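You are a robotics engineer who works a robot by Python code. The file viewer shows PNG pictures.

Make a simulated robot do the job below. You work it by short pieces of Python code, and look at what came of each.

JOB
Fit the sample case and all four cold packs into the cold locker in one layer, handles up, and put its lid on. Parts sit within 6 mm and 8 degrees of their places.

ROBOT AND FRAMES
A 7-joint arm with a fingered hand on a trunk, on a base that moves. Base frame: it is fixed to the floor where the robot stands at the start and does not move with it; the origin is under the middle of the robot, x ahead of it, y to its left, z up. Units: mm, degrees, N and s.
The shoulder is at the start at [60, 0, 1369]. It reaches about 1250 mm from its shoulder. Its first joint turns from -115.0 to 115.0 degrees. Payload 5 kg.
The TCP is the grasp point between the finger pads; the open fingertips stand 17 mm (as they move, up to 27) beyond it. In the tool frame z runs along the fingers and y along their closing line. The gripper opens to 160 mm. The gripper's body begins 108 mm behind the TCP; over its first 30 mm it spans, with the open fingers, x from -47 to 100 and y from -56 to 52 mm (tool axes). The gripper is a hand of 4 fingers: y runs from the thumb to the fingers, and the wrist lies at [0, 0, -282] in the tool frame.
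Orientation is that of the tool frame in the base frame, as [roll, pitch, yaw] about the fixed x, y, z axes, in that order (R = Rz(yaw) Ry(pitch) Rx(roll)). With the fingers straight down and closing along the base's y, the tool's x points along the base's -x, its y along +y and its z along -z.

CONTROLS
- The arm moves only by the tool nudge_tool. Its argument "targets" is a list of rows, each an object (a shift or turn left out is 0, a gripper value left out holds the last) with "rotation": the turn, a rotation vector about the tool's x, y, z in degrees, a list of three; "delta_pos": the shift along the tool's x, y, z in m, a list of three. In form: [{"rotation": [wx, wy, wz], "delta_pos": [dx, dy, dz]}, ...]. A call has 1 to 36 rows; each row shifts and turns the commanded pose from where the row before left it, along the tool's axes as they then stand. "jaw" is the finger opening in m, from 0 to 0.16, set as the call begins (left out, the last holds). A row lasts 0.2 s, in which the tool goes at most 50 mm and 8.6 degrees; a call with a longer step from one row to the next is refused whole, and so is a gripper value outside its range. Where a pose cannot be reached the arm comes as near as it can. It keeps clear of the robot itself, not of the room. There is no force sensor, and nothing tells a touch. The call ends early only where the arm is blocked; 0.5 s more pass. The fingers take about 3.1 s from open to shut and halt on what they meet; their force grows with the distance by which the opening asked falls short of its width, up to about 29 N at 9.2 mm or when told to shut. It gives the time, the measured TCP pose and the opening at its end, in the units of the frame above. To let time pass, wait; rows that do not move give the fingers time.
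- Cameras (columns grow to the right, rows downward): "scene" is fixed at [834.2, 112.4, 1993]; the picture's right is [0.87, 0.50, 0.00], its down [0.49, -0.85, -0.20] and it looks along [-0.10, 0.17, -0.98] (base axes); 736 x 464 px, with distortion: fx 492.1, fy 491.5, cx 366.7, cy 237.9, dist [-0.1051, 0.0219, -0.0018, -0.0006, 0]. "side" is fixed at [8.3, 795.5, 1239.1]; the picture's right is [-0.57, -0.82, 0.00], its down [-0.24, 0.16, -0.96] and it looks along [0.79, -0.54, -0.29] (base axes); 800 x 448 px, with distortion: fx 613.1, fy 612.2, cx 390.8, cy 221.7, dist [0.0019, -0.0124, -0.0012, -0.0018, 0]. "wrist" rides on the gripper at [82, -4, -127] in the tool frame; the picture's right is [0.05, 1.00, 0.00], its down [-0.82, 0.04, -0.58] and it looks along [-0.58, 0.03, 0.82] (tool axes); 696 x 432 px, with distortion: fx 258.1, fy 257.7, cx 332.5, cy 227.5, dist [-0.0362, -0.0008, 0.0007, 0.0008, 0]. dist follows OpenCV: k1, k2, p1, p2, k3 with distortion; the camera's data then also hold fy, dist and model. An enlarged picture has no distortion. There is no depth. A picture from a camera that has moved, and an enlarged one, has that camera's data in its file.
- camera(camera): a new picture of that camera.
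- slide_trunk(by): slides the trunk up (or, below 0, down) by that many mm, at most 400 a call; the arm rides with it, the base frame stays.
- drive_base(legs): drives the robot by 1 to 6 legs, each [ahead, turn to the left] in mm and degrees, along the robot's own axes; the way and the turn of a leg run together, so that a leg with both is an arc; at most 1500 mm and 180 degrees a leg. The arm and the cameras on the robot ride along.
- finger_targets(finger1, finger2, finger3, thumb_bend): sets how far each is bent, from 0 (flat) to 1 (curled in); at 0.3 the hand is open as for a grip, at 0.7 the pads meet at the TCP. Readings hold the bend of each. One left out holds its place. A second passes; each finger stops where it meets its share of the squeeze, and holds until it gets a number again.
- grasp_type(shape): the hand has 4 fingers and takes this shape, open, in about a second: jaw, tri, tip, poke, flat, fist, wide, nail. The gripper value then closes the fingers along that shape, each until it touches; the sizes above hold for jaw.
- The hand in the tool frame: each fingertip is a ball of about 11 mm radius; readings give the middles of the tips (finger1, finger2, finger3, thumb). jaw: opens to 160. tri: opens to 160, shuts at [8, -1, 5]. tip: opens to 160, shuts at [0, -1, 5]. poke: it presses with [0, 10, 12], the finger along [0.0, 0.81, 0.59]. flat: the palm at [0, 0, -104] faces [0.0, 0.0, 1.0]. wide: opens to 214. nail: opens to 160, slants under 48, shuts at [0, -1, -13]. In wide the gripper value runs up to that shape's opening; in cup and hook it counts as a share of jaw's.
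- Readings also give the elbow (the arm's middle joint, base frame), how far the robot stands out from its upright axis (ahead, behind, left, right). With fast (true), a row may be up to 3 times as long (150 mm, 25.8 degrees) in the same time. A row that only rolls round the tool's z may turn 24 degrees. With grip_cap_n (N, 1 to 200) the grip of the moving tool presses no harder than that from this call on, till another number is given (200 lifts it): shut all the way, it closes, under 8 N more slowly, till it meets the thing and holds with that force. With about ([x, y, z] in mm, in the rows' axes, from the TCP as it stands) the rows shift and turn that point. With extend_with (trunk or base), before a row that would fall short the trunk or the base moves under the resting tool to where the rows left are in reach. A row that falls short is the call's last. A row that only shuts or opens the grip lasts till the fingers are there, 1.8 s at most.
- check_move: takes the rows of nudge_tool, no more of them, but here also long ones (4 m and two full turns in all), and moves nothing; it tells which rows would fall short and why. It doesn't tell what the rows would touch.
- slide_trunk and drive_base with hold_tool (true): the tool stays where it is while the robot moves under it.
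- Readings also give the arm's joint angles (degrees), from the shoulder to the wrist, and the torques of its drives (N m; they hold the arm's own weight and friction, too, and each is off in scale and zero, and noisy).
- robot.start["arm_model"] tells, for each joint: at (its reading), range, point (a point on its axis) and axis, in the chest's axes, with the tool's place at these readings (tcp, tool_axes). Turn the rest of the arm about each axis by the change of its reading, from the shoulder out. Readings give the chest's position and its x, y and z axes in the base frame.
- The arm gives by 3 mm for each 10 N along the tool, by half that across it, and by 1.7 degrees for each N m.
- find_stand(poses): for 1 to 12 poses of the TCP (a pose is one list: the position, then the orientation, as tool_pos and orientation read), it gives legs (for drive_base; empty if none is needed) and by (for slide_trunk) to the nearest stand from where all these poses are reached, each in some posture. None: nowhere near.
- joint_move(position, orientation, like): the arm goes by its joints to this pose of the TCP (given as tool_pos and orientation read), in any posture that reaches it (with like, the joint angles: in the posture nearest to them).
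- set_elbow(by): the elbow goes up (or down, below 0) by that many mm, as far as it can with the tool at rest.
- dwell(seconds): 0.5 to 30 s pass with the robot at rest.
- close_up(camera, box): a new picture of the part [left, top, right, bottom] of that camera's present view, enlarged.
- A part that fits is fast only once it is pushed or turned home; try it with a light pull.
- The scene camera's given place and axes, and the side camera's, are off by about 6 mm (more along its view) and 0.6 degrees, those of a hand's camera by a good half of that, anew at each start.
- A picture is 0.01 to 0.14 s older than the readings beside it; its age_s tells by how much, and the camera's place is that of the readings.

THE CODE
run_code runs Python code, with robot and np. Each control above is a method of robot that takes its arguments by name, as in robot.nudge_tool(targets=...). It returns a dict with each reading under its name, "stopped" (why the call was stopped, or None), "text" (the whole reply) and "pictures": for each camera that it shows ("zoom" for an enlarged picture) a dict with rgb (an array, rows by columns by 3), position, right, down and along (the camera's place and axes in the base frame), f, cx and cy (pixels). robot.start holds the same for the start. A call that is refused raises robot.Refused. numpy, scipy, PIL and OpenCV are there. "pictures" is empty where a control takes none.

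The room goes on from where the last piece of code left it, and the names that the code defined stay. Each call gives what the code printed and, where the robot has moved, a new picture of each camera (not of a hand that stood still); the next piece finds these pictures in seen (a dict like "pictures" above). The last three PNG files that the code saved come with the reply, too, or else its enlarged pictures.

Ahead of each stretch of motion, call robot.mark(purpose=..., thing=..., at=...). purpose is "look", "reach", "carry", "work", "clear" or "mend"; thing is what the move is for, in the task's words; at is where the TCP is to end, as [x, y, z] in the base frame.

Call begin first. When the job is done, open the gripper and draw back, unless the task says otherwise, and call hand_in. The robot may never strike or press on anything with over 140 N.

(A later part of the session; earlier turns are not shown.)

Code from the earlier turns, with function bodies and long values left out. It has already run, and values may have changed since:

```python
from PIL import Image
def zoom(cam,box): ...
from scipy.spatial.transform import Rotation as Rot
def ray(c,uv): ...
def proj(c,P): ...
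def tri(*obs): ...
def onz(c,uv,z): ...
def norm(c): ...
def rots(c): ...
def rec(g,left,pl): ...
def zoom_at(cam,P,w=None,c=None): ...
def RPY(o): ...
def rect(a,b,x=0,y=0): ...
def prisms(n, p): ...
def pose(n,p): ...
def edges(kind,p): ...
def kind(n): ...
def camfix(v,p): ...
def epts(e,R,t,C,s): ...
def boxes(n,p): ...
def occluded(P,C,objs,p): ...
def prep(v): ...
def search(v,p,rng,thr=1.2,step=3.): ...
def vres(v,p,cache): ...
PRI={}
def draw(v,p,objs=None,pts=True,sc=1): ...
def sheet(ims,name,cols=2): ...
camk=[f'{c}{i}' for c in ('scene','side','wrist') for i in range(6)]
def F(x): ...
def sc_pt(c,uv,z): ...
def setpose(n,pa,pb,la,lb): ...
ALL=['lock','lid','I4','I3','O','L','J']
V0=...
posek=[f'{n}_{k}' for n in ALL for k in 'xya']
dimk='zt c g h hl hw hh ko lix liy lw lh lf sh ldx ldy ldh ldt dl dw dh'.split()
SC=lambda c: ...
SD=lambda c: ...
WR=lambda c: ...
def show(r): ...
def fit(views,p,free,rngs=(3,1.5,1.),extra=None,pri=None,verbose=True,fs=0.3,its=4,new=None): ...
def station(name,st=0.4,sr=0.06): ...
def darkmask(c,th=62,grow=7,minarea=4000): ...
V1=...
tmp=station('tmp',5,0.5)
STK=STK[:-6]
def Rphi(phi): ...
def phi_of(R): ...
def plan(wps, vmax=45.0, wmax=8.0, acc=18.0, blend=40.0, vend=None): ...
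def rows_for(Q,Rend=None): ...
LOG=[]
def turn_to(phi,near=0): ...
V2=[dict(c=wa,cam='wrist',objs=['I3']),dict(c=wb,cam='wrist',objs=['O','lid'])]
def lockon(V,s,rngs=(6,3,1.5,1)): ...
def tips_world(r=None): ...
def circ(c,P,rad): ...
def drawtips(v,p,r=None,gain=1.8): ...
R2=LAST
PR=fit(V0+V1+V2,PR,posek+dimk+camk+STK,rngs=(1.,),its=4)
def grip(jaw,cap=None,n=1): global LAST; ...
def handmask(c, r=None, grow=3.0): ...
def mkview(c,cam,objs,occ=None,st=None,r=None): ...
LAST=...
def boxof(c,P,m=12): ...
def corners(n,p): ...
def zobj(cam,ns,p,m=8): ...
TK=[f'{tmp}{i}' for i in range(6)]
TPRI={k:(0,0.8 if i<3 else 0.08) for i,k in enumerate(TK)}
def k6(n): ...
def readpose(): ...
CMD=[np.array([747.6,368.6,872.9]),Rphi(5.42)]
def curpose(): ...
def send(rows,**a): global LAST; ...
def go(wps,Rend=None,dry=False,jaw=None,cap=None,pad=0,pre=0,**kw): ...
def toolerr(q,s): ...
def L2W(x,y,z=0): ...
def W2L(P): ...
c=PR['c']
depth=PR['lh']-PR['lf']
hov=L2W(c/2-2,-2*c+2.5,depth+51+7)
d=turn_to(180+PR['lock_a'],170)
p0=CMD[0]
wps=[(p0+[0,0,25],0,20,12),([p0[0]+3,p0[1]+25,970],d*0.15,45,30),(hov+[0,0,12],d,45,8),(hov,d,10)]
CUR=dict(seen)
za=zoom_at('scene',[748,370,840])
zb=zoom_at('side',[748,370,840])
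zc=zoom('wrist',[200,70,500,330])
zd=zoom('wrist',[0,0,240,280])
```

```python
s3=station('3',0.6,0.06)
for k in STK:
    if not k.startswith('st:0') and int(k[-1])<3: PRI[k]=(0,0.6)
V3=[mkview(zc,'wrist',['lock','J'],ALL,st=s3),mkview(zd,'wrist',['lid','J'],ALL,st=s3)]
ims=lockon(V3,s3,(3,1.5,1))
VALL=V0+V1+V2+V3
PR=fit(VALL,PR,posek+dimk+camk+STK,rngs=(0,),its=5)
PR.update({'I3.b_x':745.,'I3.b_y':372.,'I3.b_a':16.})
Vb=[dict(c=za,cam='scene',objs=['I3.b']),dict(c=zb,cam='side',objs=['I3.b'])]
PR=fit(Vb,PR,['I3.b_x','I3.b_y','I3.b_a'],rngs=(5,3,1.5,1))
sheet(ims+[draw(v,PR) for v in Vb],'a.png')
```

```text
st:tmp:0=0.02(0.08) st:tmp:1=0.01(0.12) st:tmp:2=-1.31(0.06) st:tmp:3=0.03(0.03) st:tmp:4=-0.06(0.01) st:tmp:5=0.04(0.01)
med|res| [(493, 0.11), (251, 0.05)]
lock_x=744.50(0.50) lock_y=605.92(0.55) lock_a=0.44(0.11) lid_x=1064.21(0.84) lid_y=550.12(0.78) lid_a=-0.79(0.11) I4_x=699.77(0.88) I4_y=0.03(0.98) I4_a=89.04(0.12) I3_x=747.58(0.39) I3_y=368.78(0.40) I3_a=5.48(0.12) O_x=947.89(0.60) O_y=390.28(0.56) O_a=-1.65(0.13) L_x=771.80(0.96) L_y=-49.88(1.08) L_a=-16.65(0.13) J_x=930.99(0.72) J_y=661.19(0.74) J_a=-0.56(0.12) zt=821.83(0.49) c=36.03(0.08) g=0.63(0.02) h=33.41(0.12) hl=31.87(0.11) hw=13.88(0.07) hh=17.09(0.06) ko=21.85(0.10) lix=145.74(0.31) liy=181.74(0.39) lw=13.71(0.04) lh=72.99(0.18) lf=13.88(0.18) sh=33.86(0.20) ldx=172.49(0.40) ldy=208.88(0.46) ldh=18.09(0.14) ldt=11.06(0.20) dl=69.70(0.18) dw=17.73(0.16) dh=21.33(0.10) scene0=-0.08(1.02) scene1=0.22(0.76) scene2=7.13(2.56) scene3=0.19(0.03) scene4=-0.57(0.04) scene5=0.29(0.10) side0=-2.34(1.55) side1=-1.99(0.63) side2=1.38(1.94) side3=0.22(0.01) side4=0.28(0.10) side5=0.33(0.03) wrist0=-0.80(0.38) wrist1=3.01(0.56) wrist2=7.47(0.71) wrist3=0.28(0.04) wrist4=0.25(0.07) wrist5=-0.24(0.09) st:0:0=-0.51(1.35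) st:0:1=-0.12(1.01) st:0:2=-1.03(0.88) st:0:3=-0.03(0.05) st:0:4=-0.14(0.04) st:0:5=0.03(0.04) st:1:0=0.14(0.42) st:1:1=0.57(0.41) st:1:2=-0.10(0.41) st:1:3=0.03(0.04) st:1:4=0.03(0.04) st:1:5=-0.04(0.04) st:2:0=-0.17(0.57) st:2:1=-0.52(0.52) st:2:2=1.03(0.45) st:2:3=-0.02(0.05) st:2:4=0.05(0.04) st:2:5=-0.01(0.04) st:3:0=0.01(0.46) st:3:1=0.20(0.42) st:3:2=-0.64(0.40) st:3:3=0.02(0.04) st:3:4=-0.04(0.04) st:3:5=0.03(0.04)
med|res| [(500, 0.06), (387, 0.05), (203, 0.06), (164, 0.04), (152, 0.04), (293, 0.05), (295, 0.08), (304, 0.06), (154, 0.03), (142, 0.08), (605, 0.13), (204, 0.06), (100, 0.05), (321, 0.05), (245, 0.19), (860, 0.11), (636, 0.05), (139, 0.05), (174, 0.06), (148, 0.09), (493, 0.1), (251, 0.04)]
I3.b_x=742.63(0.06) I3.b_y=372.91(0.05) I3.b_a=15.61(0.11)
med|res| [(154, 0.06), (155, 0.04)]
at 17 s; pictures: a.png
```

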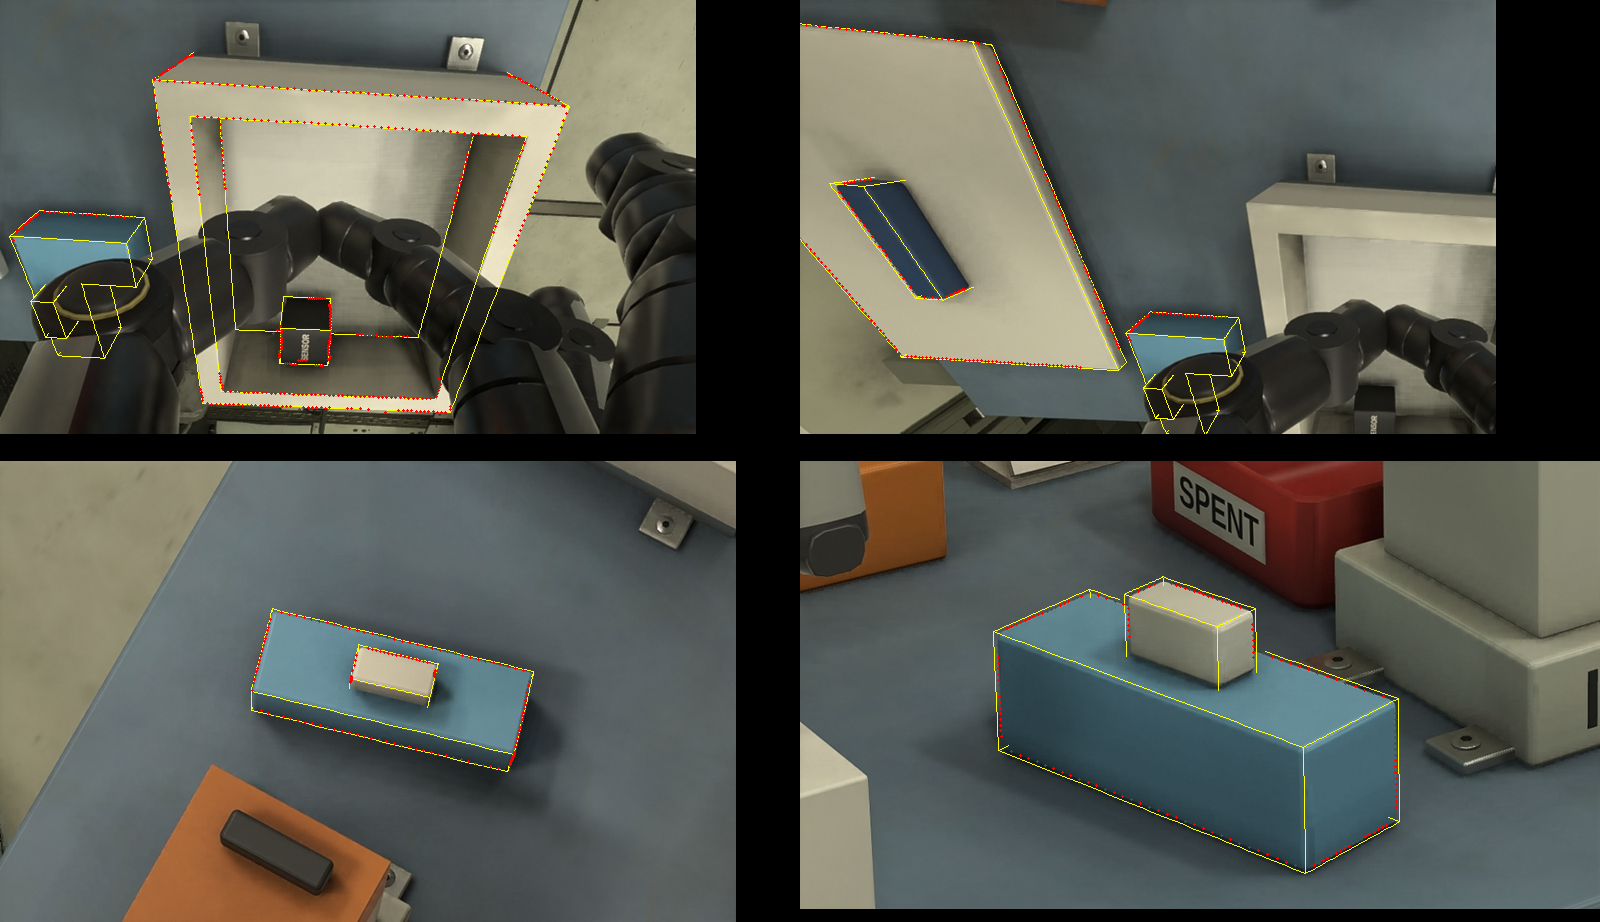

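```python
n='I3.b';phi=PR[n+'_a'];Rg=Rphi(phi)
tg=np.array([PR[n+'_x'],PR[n+'_y'],PR['zt']+PR['h']+17.0])+0.5*Rg[:,1]
robot.mark(purpose='mend',thing='short cold pack',at=tg.round(1).tolist())
d=turn_to(phi,-165)
wps=[([tg[0]+2,tg[1]+20,945],d*0.88,45,25),(tg+[0,0,35],d,30,12),(tg+[0,0,10],d,18,5),(tg,d,7)]
r=go(wps,Rg,jaw=0.044)
```

```text
rows 25 aim [743.1 373.  872.2] read-aim [-0.9  0.4  0.5] rot [-0.1, -0.03, 0.19]
{'time': 22.5, 'stopped': None, 'tool_pos': [742.2, 373.4, 872.7], 'orientation': [-180.0, 0.1, 105.8], 'opening': 43.6, 'fingertips': [[29.9, 124.2, -14.2], [0.0, 32.1, 7.1], [-29.8, 124.0, -13.6], [0.7, -33.7, 4.6]], 'bend': [0.02, 0.59, 0.01, 0.59], 'joint angles': [26.6, 56.1, 2.2, 125.5, 52.6, -2.4, -44.0], 'robot x, y, heading': [275.6, 127.3, 49.8], 'chest position': [276.8, 128.3, 1372.9]}
at 22 s; pictures: scene, wrist, side
```

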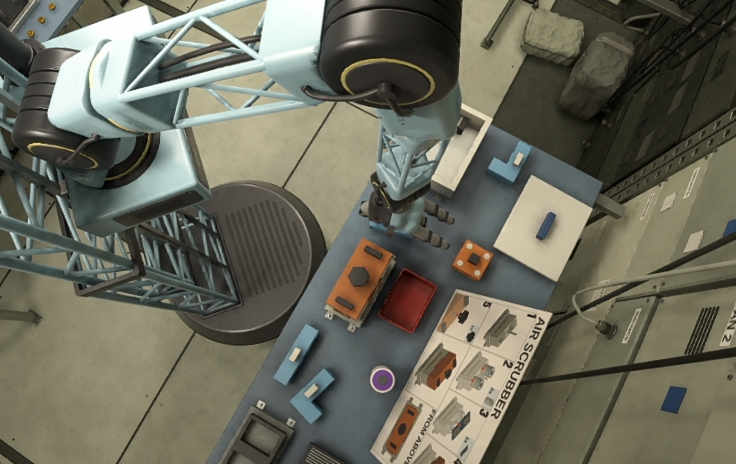

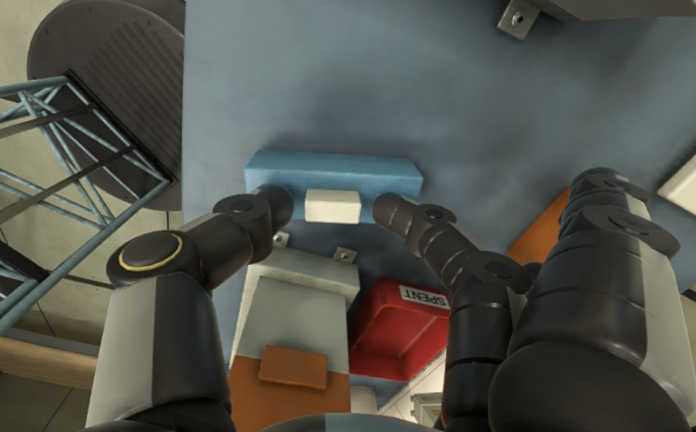

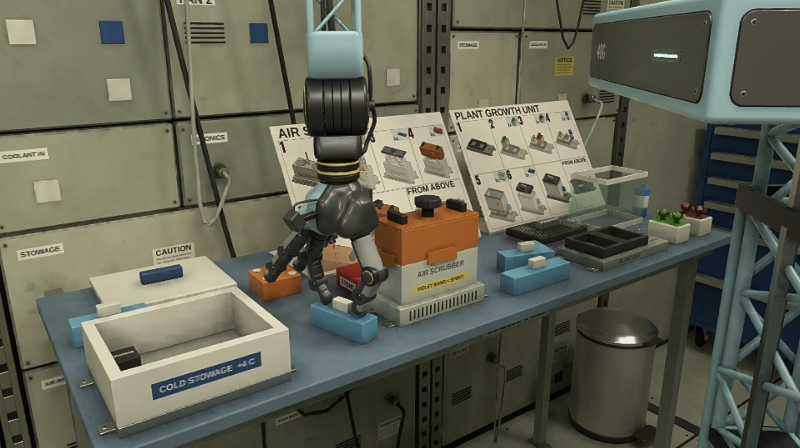

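```python
CUR=dict(seen)
def truepose(q,s=None):
    e,w=toolerr(q,s or tmp);p,R=readpose();return p+e,Rot.from_rotvec(np.radians(w)).as_matrix()@R
def intool(n,q):
    p,R=truepose(q);Ro,t=pose(n,q);hc=t+Ro@np.array([0,0,q['h']+q['hh']])
    return R.T@(hc-p),R.T@Ro
def rep(n,q):
    p,R=truepose(q);h,Rr=intool(n,q)
    print('tool true',np.round(p,2).tolist(),'minus CMD',np.round(p-CMD[0],2).tolist(),'rot',np.round(np.degrees(Rot.from_matrix(R@CMD[1].T).as_rotvec()),2).tolist())
    print('handle top in tool',np.round(h,2).tolist(),'piece up in tool',np.round(np.degrees(Rr[:,2][:2]),2).tolist(),'yaw',round(float((np.degrees(np.arctan2(Rr[0,0],Rr[1,0]))+45)%90-45),2))
for k in TK: PR[k]=0.
V=[mkview(zobj('wrist',[n],PR),'wrist',[n],st=tmp)]
q=fit(V,PR,TK,rngs=(2,1,0.7),pri=TPRI);rep(n,q)
sa=zoom('side',[300,280,390,330]);wz=zoom('wrist',[255,165,410,245])
sheet([draw(V[0],q),drawtips(dict(c=sa,cam='side'),PR),drawtips(dict(c=wz,cam='wrist'),PR)],'a.png')
```

```text
st:tmp:0=0.39(0.21) st:tmp:1=-0.09(0.21) st:tmp:2=-0.52(0.18) st:tmp:3=-0.00(0.07) st:tmp:4=-0.00(0.07) st:tmp:5=-0.02(0.07)
med|res| [(115, 0.05)]
tool true [742.44, 373.88, 873.08] minus CMD [-0.66, 0.83, 0.84] rot [-0.1, -0.02, 0.2]
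handle top in tool [-0.97, -0.09, 0.75] piece up in tool [-0.1, -0.01] yaw -0.2
at 22 s; pictures: a.png
```

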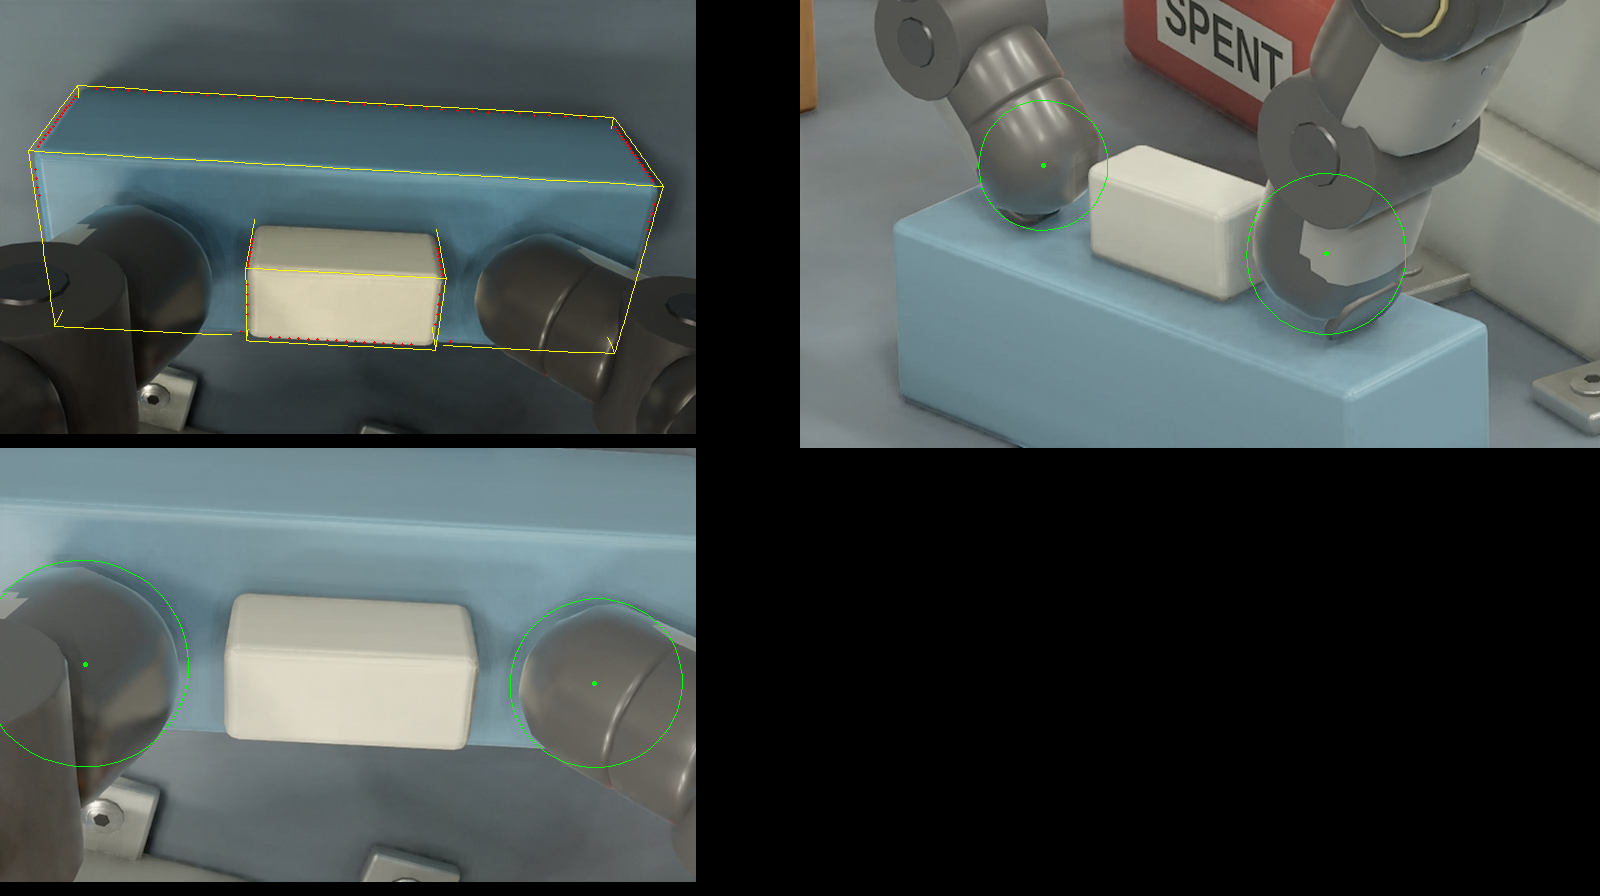

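```python
Z=dict(delta_pos=[0,0,0])
r=send([dict(delta_pos=[-0.0009,0.0004,0.0009])]+[Z]*3,jaw=0.0,grip_cap_n=8);show(r)
if 26<r['opening']<33:
    r=send([dict(delta_pos=[0,0,-0.003])]*2);show(r)
```

```text
{'time': 23.7, 'stopped': None, 'tool_pos': [742.0, 370.9, 873.0], 'orientation': [-179.9, 0.0, 105.8], 'opening': 28.6, 'fingertips': [[30.2, 120.2, -10.7], [0.3, 24.0, 6.0], [-30.1, 119.2, -11.1], [-0.4, -27.0, 4.4]], 'bend': [0.06, 0.63, 0.05, 0.63], 'joint angles': [26.7, 56.1, 2.1, 125.4, 52.5, -2.2, -44.1], 'robot x, y, heading': [275.6, 127.3, 49.8], 'chest position': [276.8, 128.2, 1372.8]}
{'time': 24.6, 'stopped': None, 'tool_pos': [742.9, 372.5, 876.7], 'orientation': [-180.0, 0.0, 105.8], 'opening': 27.6, 'fingertips': [[30.9, 104.7, 0.7], [0.3, 24.0, 6.0], [-30.3, 98.2, 2.9], [-0.4, -27.0, 4.4]], 'bend': [0.19, 0.64, 0.24, 0.63], 'joint angles': [26.4, 55.5, 1.8, 125.7, 52.5, -1.9, -44.0], 'robot x, y, heading': [275.6, 127.3, 49.8], 'chest position': [277.0, 128.4, 1372.8]}
at 25 s; pictures: scene, wrist, side
```

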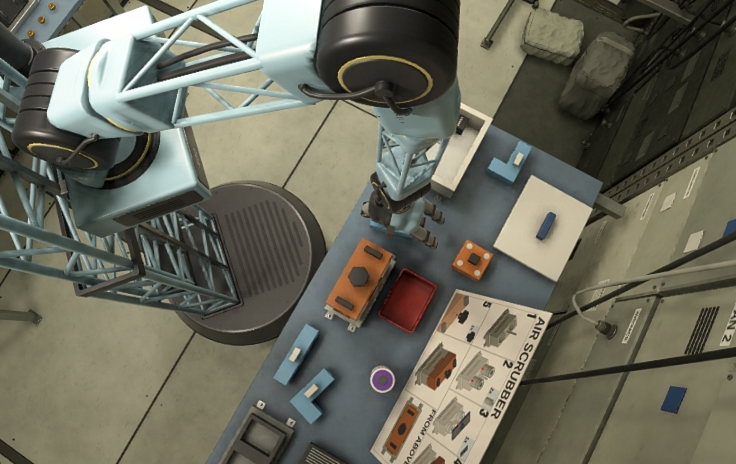

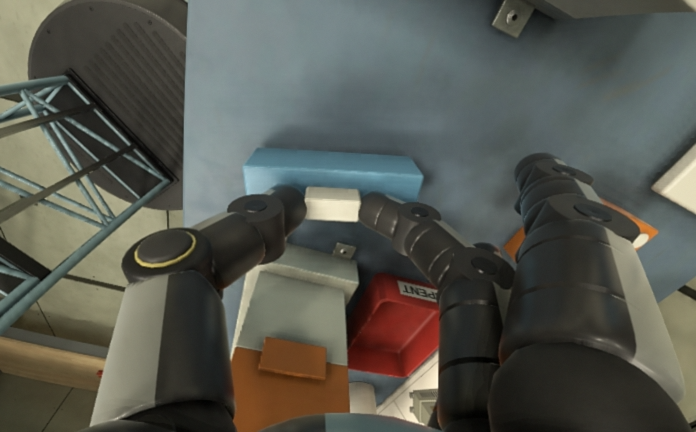

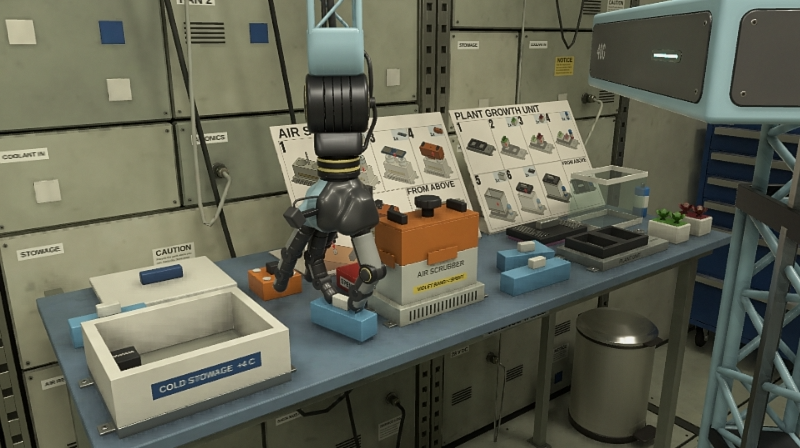

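```python
def held_guess(n,q,hc,Rr):
    p,R=readpose();Ro=R@Rr;t=p+R@hc-Ro@np.array([0,0,q['h']+q['hh']]);e=Rot.from_matrix(Ro).as_euler('xyz',degrees=True)
    q.update(dict(zip(k6(n),[*t,*e])))
def measure(n,hc,Rr,static=(),cams=('wrist','side','scene'),rngs=(3,1.5,0.8),occ=None,name='a.png',wboxes=None):
    global CUR
    CUR={c:robot.camera(camera=c)['pictures'][c] for c in ('wrist','scene','side')}
    q=dict(PR);q.update({k:0. for k in TK})
    if n: held_guess(n,q,hc,Rr)
    own=[n] if n else [];occ=list(occ or static)+own;V=[]
    for cam in cams:
        if n: V.append(mkview(zobj(cam,[n],q),cam,[n]+(list(static) if cam=='wrist' else []),occ,st=tmp if cam=='wrist' else None))
    for b in wboxes or []: V.append(mkview(zoom('wrist',b),'wrist',list(static),occ,st=tmp))
    pri=dict(TPRI)
    if n: pri.update({k:(q[k],4.) for k in k6(n)})
    q=fit(V,q,TK+(k6(n) if n else []),rngs=rngs,pri=pri)
    if n: rep(n,q)
    sheet([draw(v,q) for v in V],name);return q,V
HC,RR=intool(n,q);HC=np.array([0,0.3,0.])
q1,V=measure('I3.h',HC,RR,cams=('wrist','side'))
LAST=robot.finger_targets(finger1=0.0,finger3=0.0);show(LAST)
HC,RR=intool('I3.h',q1)
q2,V=measure('I3.h',HC,RR,cams=('wrist','side'),name='b.png')
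```

```text
st:tmp:0=1.41(0.49) st:tmp:1=-0.71(0.34) st:tmp:2=-1.15(0.56) st:tmp:3=0.02(0.08) st:tmp:4=0.05(0.08) st:tmp:5=0.00(0.08) I3.h_x=742.73(0.61) I3.h_y=373.60(0.36) I3.h_z=826.52(0.33) I3.h_r=0.28(0.30) I3.h_p=-0.37(0.19) I3.h_a=15.58(0.14)
med|res| [(93, 0.04), (109, 0.09)]
tool true [743.94, 374.22, 877.2] minus CMD [0.21, 1.93, -0.14] rot [0.03, -0.03, 0.21]
handle top in tool [-0.51, -1.66, 0.18] piece up in tool [-0.25, -0.33] yaw -0.25
{'time': 25.5, 'stopped': None, 'tool_pos': [742.9, 372.4, 876.6], 'orientation': [-180.0, 0.0, 105.8], 'opening': 129.6, 'fingertips': [[29.6, 114.7, -6.4], [0.3, 24.0, 6.0], [-30.0, 111.1, -4.2], [-0.4, -27.0, 4.4]], 'bend': [0.11, 0.64, 0.14, 0.63], 'joint angles': [26.4, 55.5, 1.8, 125.7, 52.5, -1.9, -44.0], 'robot x, y, heading': [275.6, 127.3, 49.8], 'chest position': [277.0, 128.4, 1372.9]}
st:tmp:0=1.27(0.49) st:tmp:1=-0.61(0.34) st:tmp:2=-1.13(0.56) st:tmp:3=0.02(0.08) st:tmp:4=0.04(0.08) st:tmp:5=-0.00(0.08) I3.h_x=742.64(0.61) I3.h_y=373.38(0.36) I3.h_z=826.48(0.33) I3.h_r=0.24(0.30) I3.h_p=-0.39(0.19) I3.h_a=15.60(0.15)
med|res| [(93, 0.05), (110, 0.1)]
tool true [743.83, 373.97, 877.15] minus CMD [0.1, 1.68, -0.19] rot [0.03, -0.03, 0.21]
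handle top in tool [-0.45, -1.66, 0.17] piece up in tool [-0.21, -0.36] yaw -0.22
at 26 s; pictures: scene, wrist, side, a.png, b.png
```

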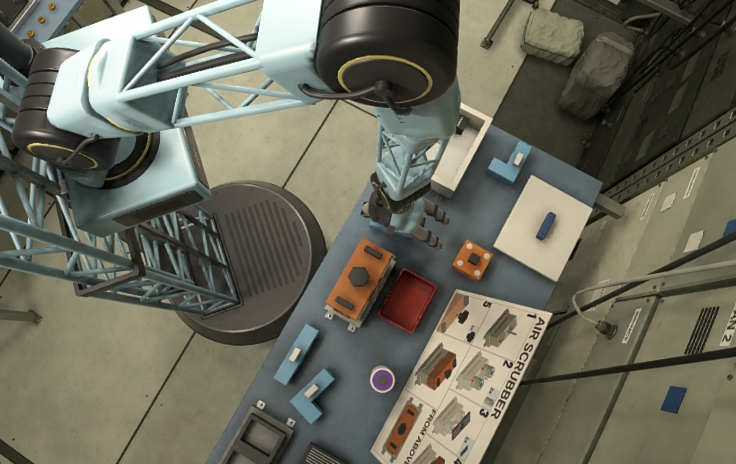

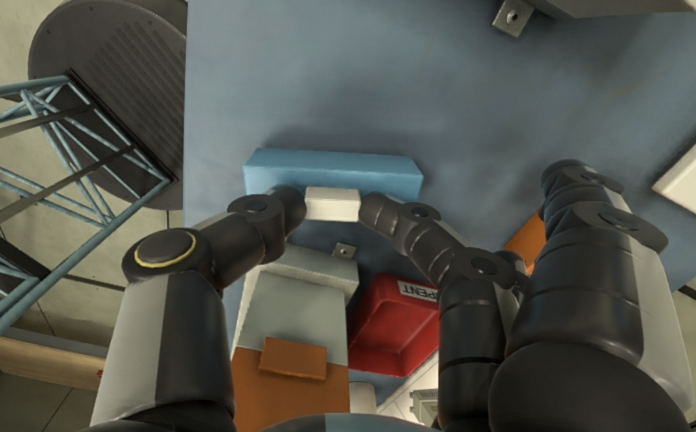

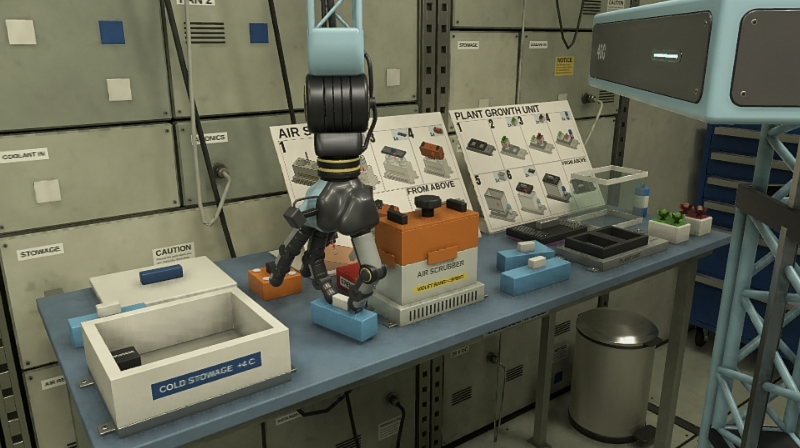

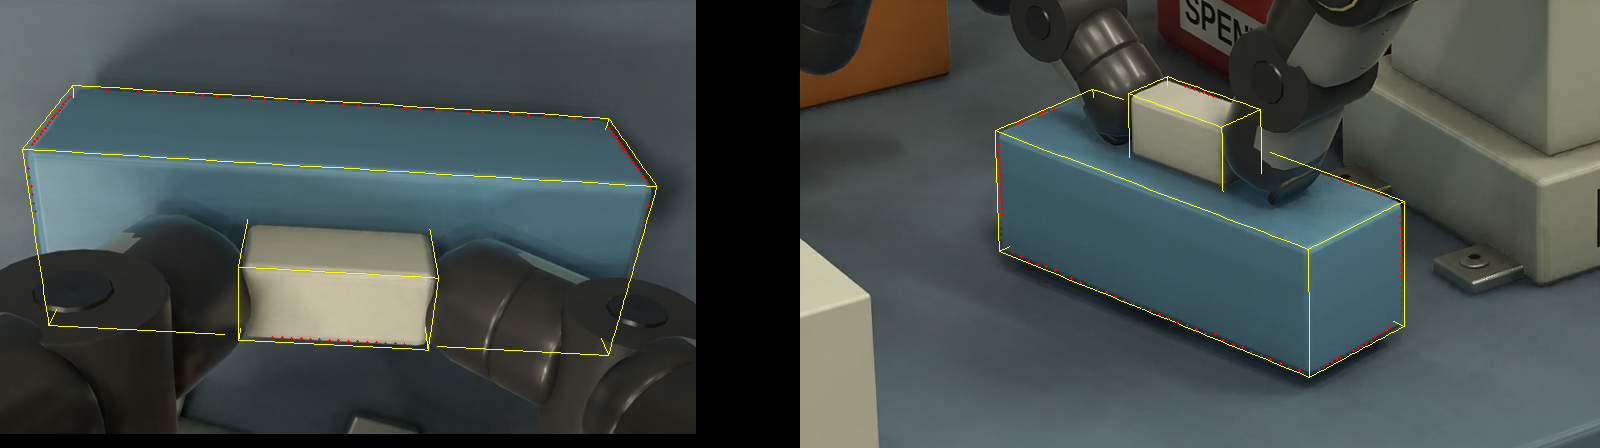

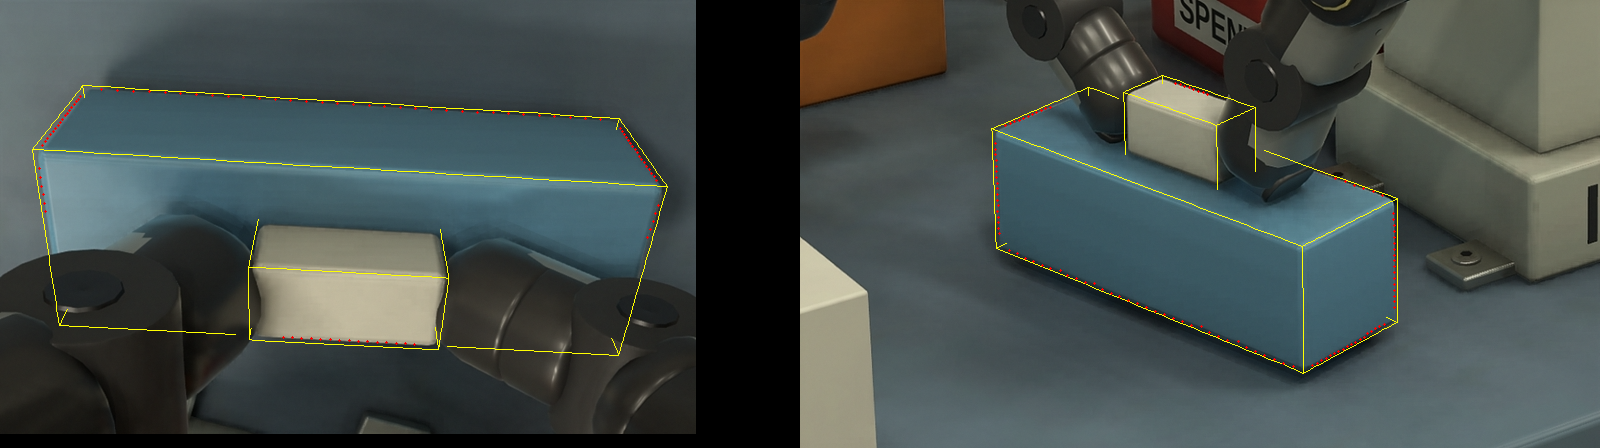

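```python
HC,RR=intool('I3.h',q2)
c=PR['c'];depth=PR['lh']-PR['lf']
robot.mark(purpose='carry',thing='short cold pack',at=L2W(c/2,-2*c,51).round(1).tolist())
hov=L2W(c/2-3.0,-2*c+2.5,depth+50.7+6)
d=turn_to(180+PR['lock_a'],170);p0=CMD[0].copy()
wps=[(p0+[0,0,20],0,12,10),([p0[0]+3,p0[1]+35,966],d*0.25,30,30),(hov+[0,0,10],d,30,8),(hov,d,8)]
r=go(wps,Rphi(180+PR['lock_a']),acc=8,vmax=30,wmax=7.5)
if r['fingertips'][1][1]>18:
    q,V=measure('I3.h',HC,RR,static=['lock'],wboxes=[[200,70,500,330]])
    print('in locker',np.round(W2L(pose('I3.h',q)[1]),2))
```

```text
rows 27 aim [760.  536.5 951.5] read-aim [-0.8  0.7  1.1] rot [-0.2, 0.1, -0.04]
{'time': 31.5, 'stopped': None, 'tool_pos': [759.2, 537.2, 952.6], 'orientation': [179.9, -0.2, -89.6], 'opening': 131.4, 'fingertips': [[30.3, 116.0, -8.1], [0.3, 24.0, 6.0], [-30.2, 113.2, -6.2], [-0.4, -27.0, 4.4]], 'bend': [0.1, 0.64, 0.12, 0.63], 'joint angles': [15.6, 49.6, 6.3, 115.0, -17.2, 16.4, -125.7], 'robot x, y, heading': [275.6, 127.3, 49.8], 'chest position': [276.8, 128.4, 1373.0]}
st:tmp:0=-0.44(0.20) st:tmp:1=0.63(0.14) st:tmp:2=0.10(0.07) st:tmp:3=-0.08(0.03) st:tmp:4=-0.03(0.04) st:tmp:5=0.14(0.03) I3.h_x=760.40(0.09) I3.h_y=536.94(0.11) I3.h_z=900.95(0.12) I3.h_r=0.64(0.24) I3.h_p=-0.24(0.18) I3.h_a=-180.07(0.10)
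med|res| [(162, 0.07), (95, 0.14), (64, 0.05), (494, 0.14)]
tool true [759.65, 537.97, 952.99] minus CMD [-0.39, 1.49, 1.47] rot [-0.12, 0.16, -0.17]
handle top in tool [0.46, -0.96, 1.54] piece up in tool [-0.51, -0.08] yaw -0.34
in locker [ 15.4 -69.1  65.2]
at 31 s; pictures: scene, wrist, side, a.png
```

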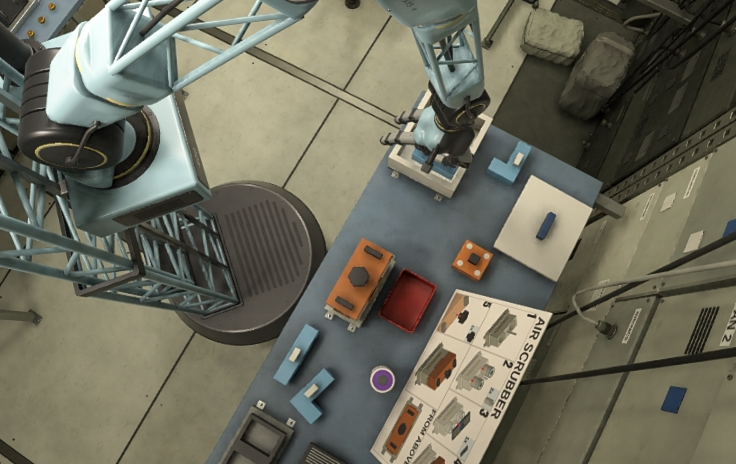

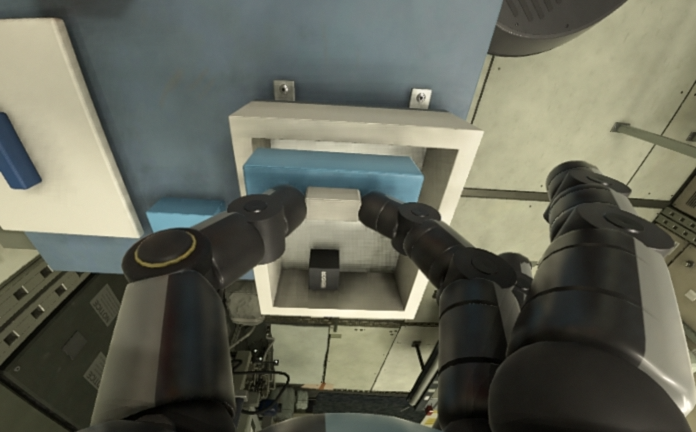

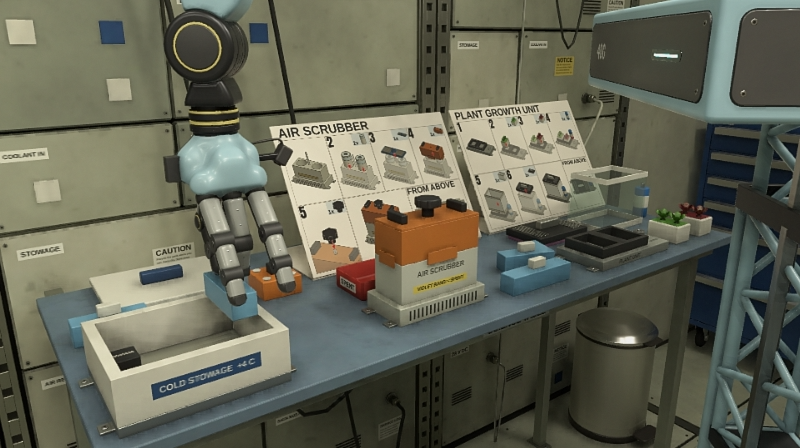

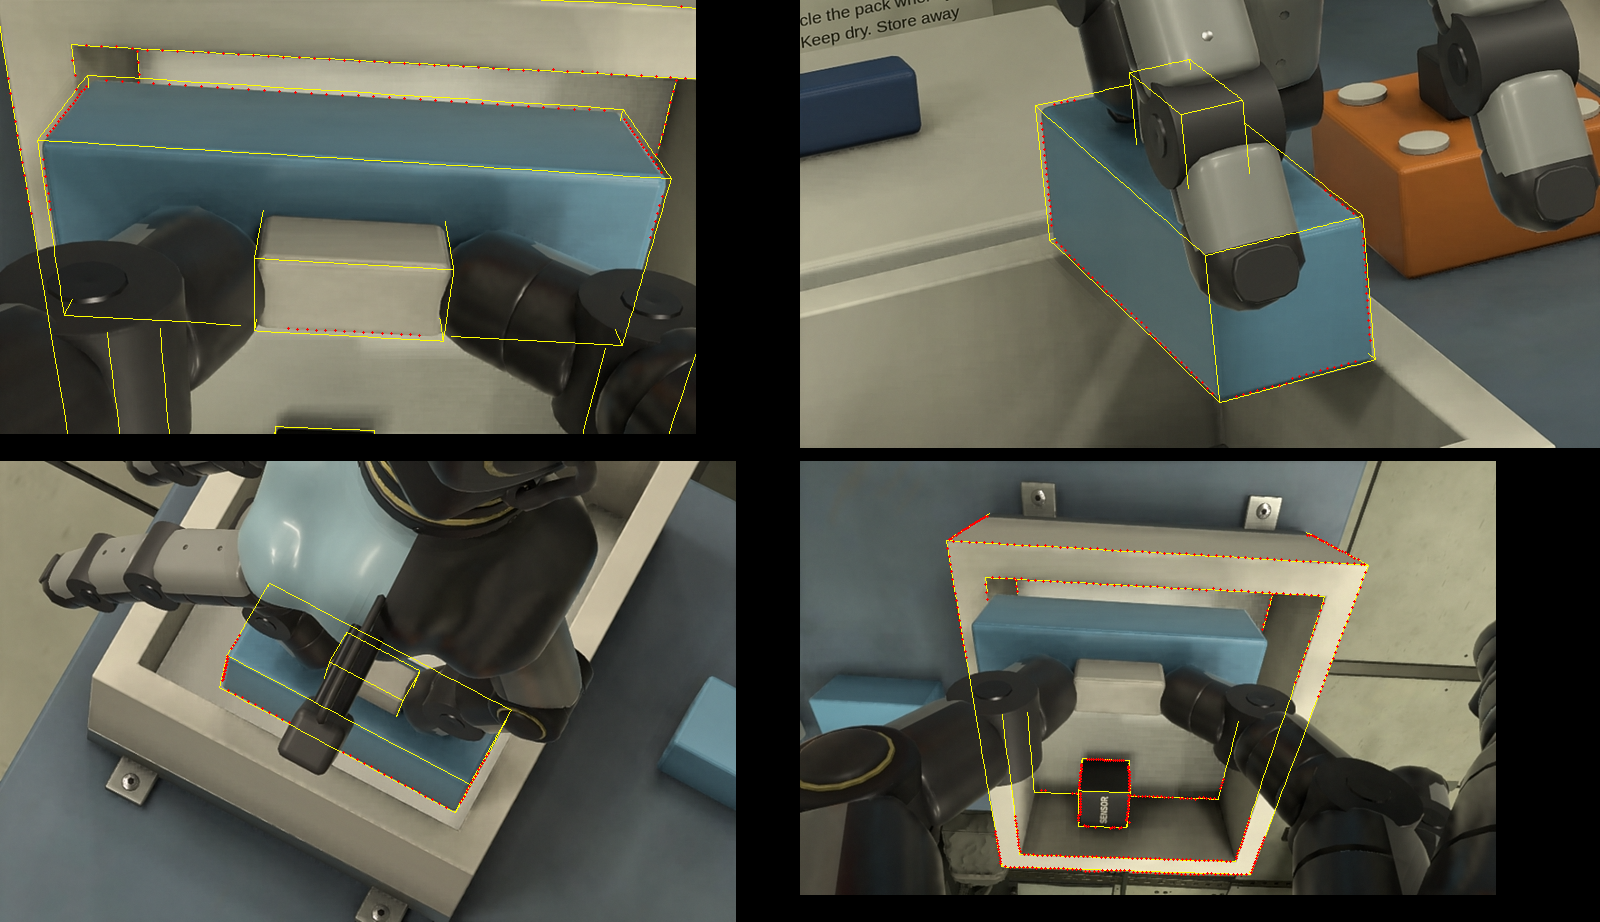

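```python
def mount(c,r):
    R=RPY(r['orientation']);A=np.stack([c['right'],c['down'],c['along']],1);return R.T@(c['position']-np.array(r['tool_pos'])),R.T@A
for r_ in LOG:
    if 'wrist' in r_['pictures']: print(r_['time'],np.round(mount(r_['pictures']['wrist'],r_)[0],2).tolist())
print(np.round(mount(CUR['wrist'],LAST)[0],2).tolist(), np.round(mount(robot.start['pictures']['wrist'],robot.start)[0],2).tolist(), np.round(mount(V[0]['c'],LAST)[0],2).tolist())
rr=robot.camera(camera='wrist');print(rr['text'])
a=LOG[-2]['pictures'].get('wrist') ;print([ (x['time'],list(x['pictures'])) for x in LOG])
import glob;print(sorted(glob.glob('*'))[-30:])
```

```text
[82.88, -4.7, -126.42] [82.1, -4.1, -125.5] [82.88, -4.7, -126.42]
taken
[(9.0, []), (10.4, []), (17.2, []), (22.5, []), (23.7, []), (24.6, []), (31.5, [])]
['a.png', 'b.png', 'c.png', 'now.json', 'pics', 'printed.txt']
at 31 s; pictures: none, as the robot has not moved
```

```python
smp=[(robot.start['pictures']['wrist'],robot.start),(V1[0]['c'],dict(tool_pos=[794.5,452.4,1079.4],orientation=[-180,0,-130.2])),(V2[0]['c'],R2),(V3[0]['c'],LOG[2]),(wz,LOG[3]),(CUR['wrist'],LAST)]
MS=[mount(c,r) for c,r in smp]
for m in MS: print(np.round(m[0],2).tolist())
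MT=(np.mean([m[0] for m in MS],0)+np.array([82,-4,-127]))/2;MR=Rot.from_matrix([m[1] for m in MS]).mean().as_matrix();print(MT,np.round(MR,4).tolist())
def truepose(q,s=None,c=None):
    c=c or CUR['wrist'];b=camfix(dict(c=c,cam='wrist',st=s or tmp),q);B=np.stack([b['right'],b['down'],b['along']],1)
    m=camfix(dict(c=dict(position=MT,right=MR[:,0],down=MR[:,1],along=MR[:,2]),cam='wrist'),q);Mm=np.stack([m['right'],m['down'],m['along']],1)
    R=B@Mm.T;return b['position']-R@m['position'],R
rep('I3.h',q)
LAST=robot.finger_targets(finger1=0.0,finger3=0.0);show(LAST)
```

```text
[82.1, -4.1, -125.5]
[81.22, -4.75, -127.3]
[83.43, -4.05, -129.35]
[80.65, -4.56, -127.1]
[82.46, -4.25, -126.94]
[82.88, -4.7, -126.42]
[  82.1   -4.2 -127.1] [[0.0506, -0.815, -0.5772], [0.9987, 0.0413, 0.0292], [0.0, -0.578, 0.8161]]
tool true [760.32, 537.23, 952.4] minus CMD [0.28, 0.75, 0.87] rot [-0.09, 0.06, -0.13]
handle top in tool [-0.28, -0.29, 0.95] piece up in tool [-0.55, -0.18] yaw -0.38
{'time': 32.4, 'stopped': None, 'tool_pos': [758.9, 537.0, 952.8], 'orientation': [179.9, -0.2, -89.6], 'opening': 141.6, 'fingertips': [[30.1, 125.8, -16.0], [0.3, 24.0, 6.0], [-29.6, 122.5, -12.5], [-0.4, -27.0, 4.4]], 'bend': [0.01, 0.64, 0.05, 0.63], 'joint angles': [15.6, 49.5, 6.3, 115.1, -17.2, 16.4, -125.7], 'robot x, y, heading': [275.6, 127.3, 49.8], 'chest position': [276.9, 128.4, 1373.0]}
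at 32 s; pictures: scene, wrist, side
```

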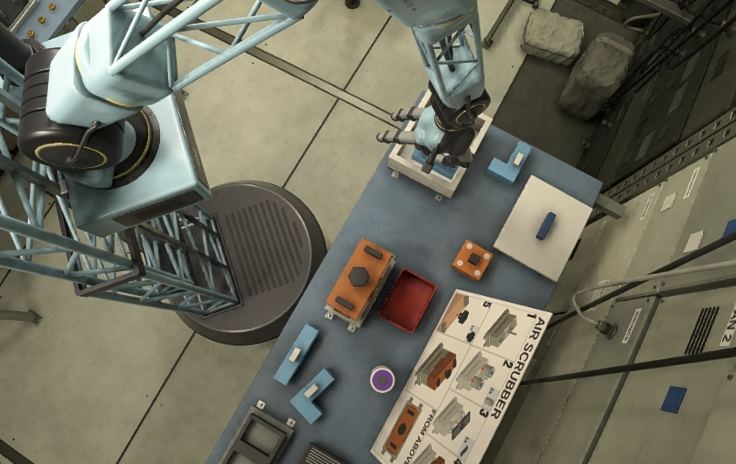

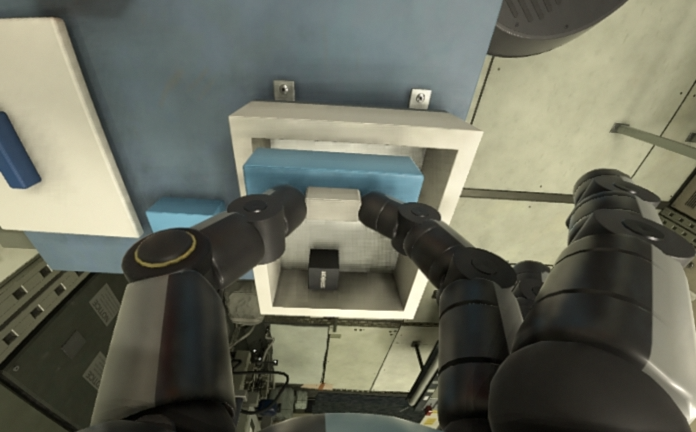

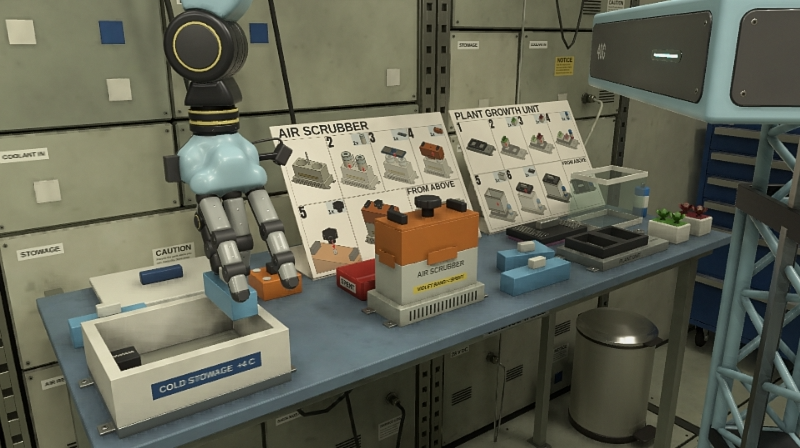

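```python
def aim_for(n,q,xyz,yaw,lev=0.6):
    Ro,t=pose(n,q);Rt=RPY([0,0,PR['lock_a']+yaw]);w=Rot.from_matrix(Rt@Ro.T).as_rotvec();w[:2]*=lev;dR=Rot.from_rotvec(w).as_matrix()
    # keep the middle of the part's height on the target
    m=np.array([0,0,q['h']/2]);cen=t+Ro@m
    return L2W(*xyz)+m+dR@(CMD[0]-cen),dR@CMD[1],np.degrees(w)
pe,Re,w=aim_for('I3.h',q,(18.7,-72.8,0.1),180);print(pe,w)
pm,_,_=aim_for('I3.h',q,(16.2,-70.0,14),180)
r=go([(pm,w[2],14,5),(pe+[0,0,2.0],w[2],5,1.5),(pe,w[2],3)],Re,acc=7,vmax=14)
HC,RR=intool('I3.h',q)
q,V=measure('I3.h',HC,RR,static=['lock'],wboxes=[[130,60,560,330]],cams=('wrist','scene'),rngs=(2,1.2,0.8))
print('in locker',np.round(W2L(pose('I3.h',q)[1]),2))
```

```text
[763.3 532.4 886.4] [ 0.4 -0.1  0.5]
rows 8 aim [763.3 532.4 886.4] read-aim [-0.4  0.2 -0.5] rot [0.12, 0.05, -0.14]
{'time': 34.4, 'stopped': None, 'tool_pos': [762.9, 532.6, 885.9], 'orientation': [-179.9, 0.5, -89.2], 'opening': 142.1, 'fingertips': [[30.0, 126.4, -16.1], [0.3, 24.0, 6.0], [-29.6, 122.5, -12.5], [-0.4, -27.0, 4.4]], 'bend': [0.01, 0.64, 0.04, 0.63], 'joint angles': [15.2, 56.6, 4.9, 112.5, -19.1, 11.3, -125.1], 'robot x, y, heading': [275.6, 127.3, 49.8], 'chest position': [276.9, 128.4, 1373.0]}
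st:tmp:0=-0.56(0.26) st:tmp:1=0.33(0.12) st:tmp:2=-0.56(0.13) st:tmp:3=0.03(0.04) st:tmp:4=-0.00(0.07) st:tmp:5=-0.04(0.04) I3.h_x=763.54(0.70) I3.h_y=533.62(2.87) I3.h_z=834.97(3.54) I3.h_r=0.65(3.36) I3.h_p=-0.00(3.33) I3.h_a=-179.44(2.29)
med|res| [(55, 0.05), (3, 0.01), (281, 0.12)]
tool true [763.47, 532.83, 887.9] minus CMD [0.21, 0.46, 1.52] rot [0.1, 0.2, 0.02]
handle top in tool [-1.34, -0.09, 2.45] piece up in tool [-1.13, 0.04] yaw -0.4
in locker [ 18.5 -72.4  -0.8]
at 34 s; pictures: scene, wrist, side, a.png
```

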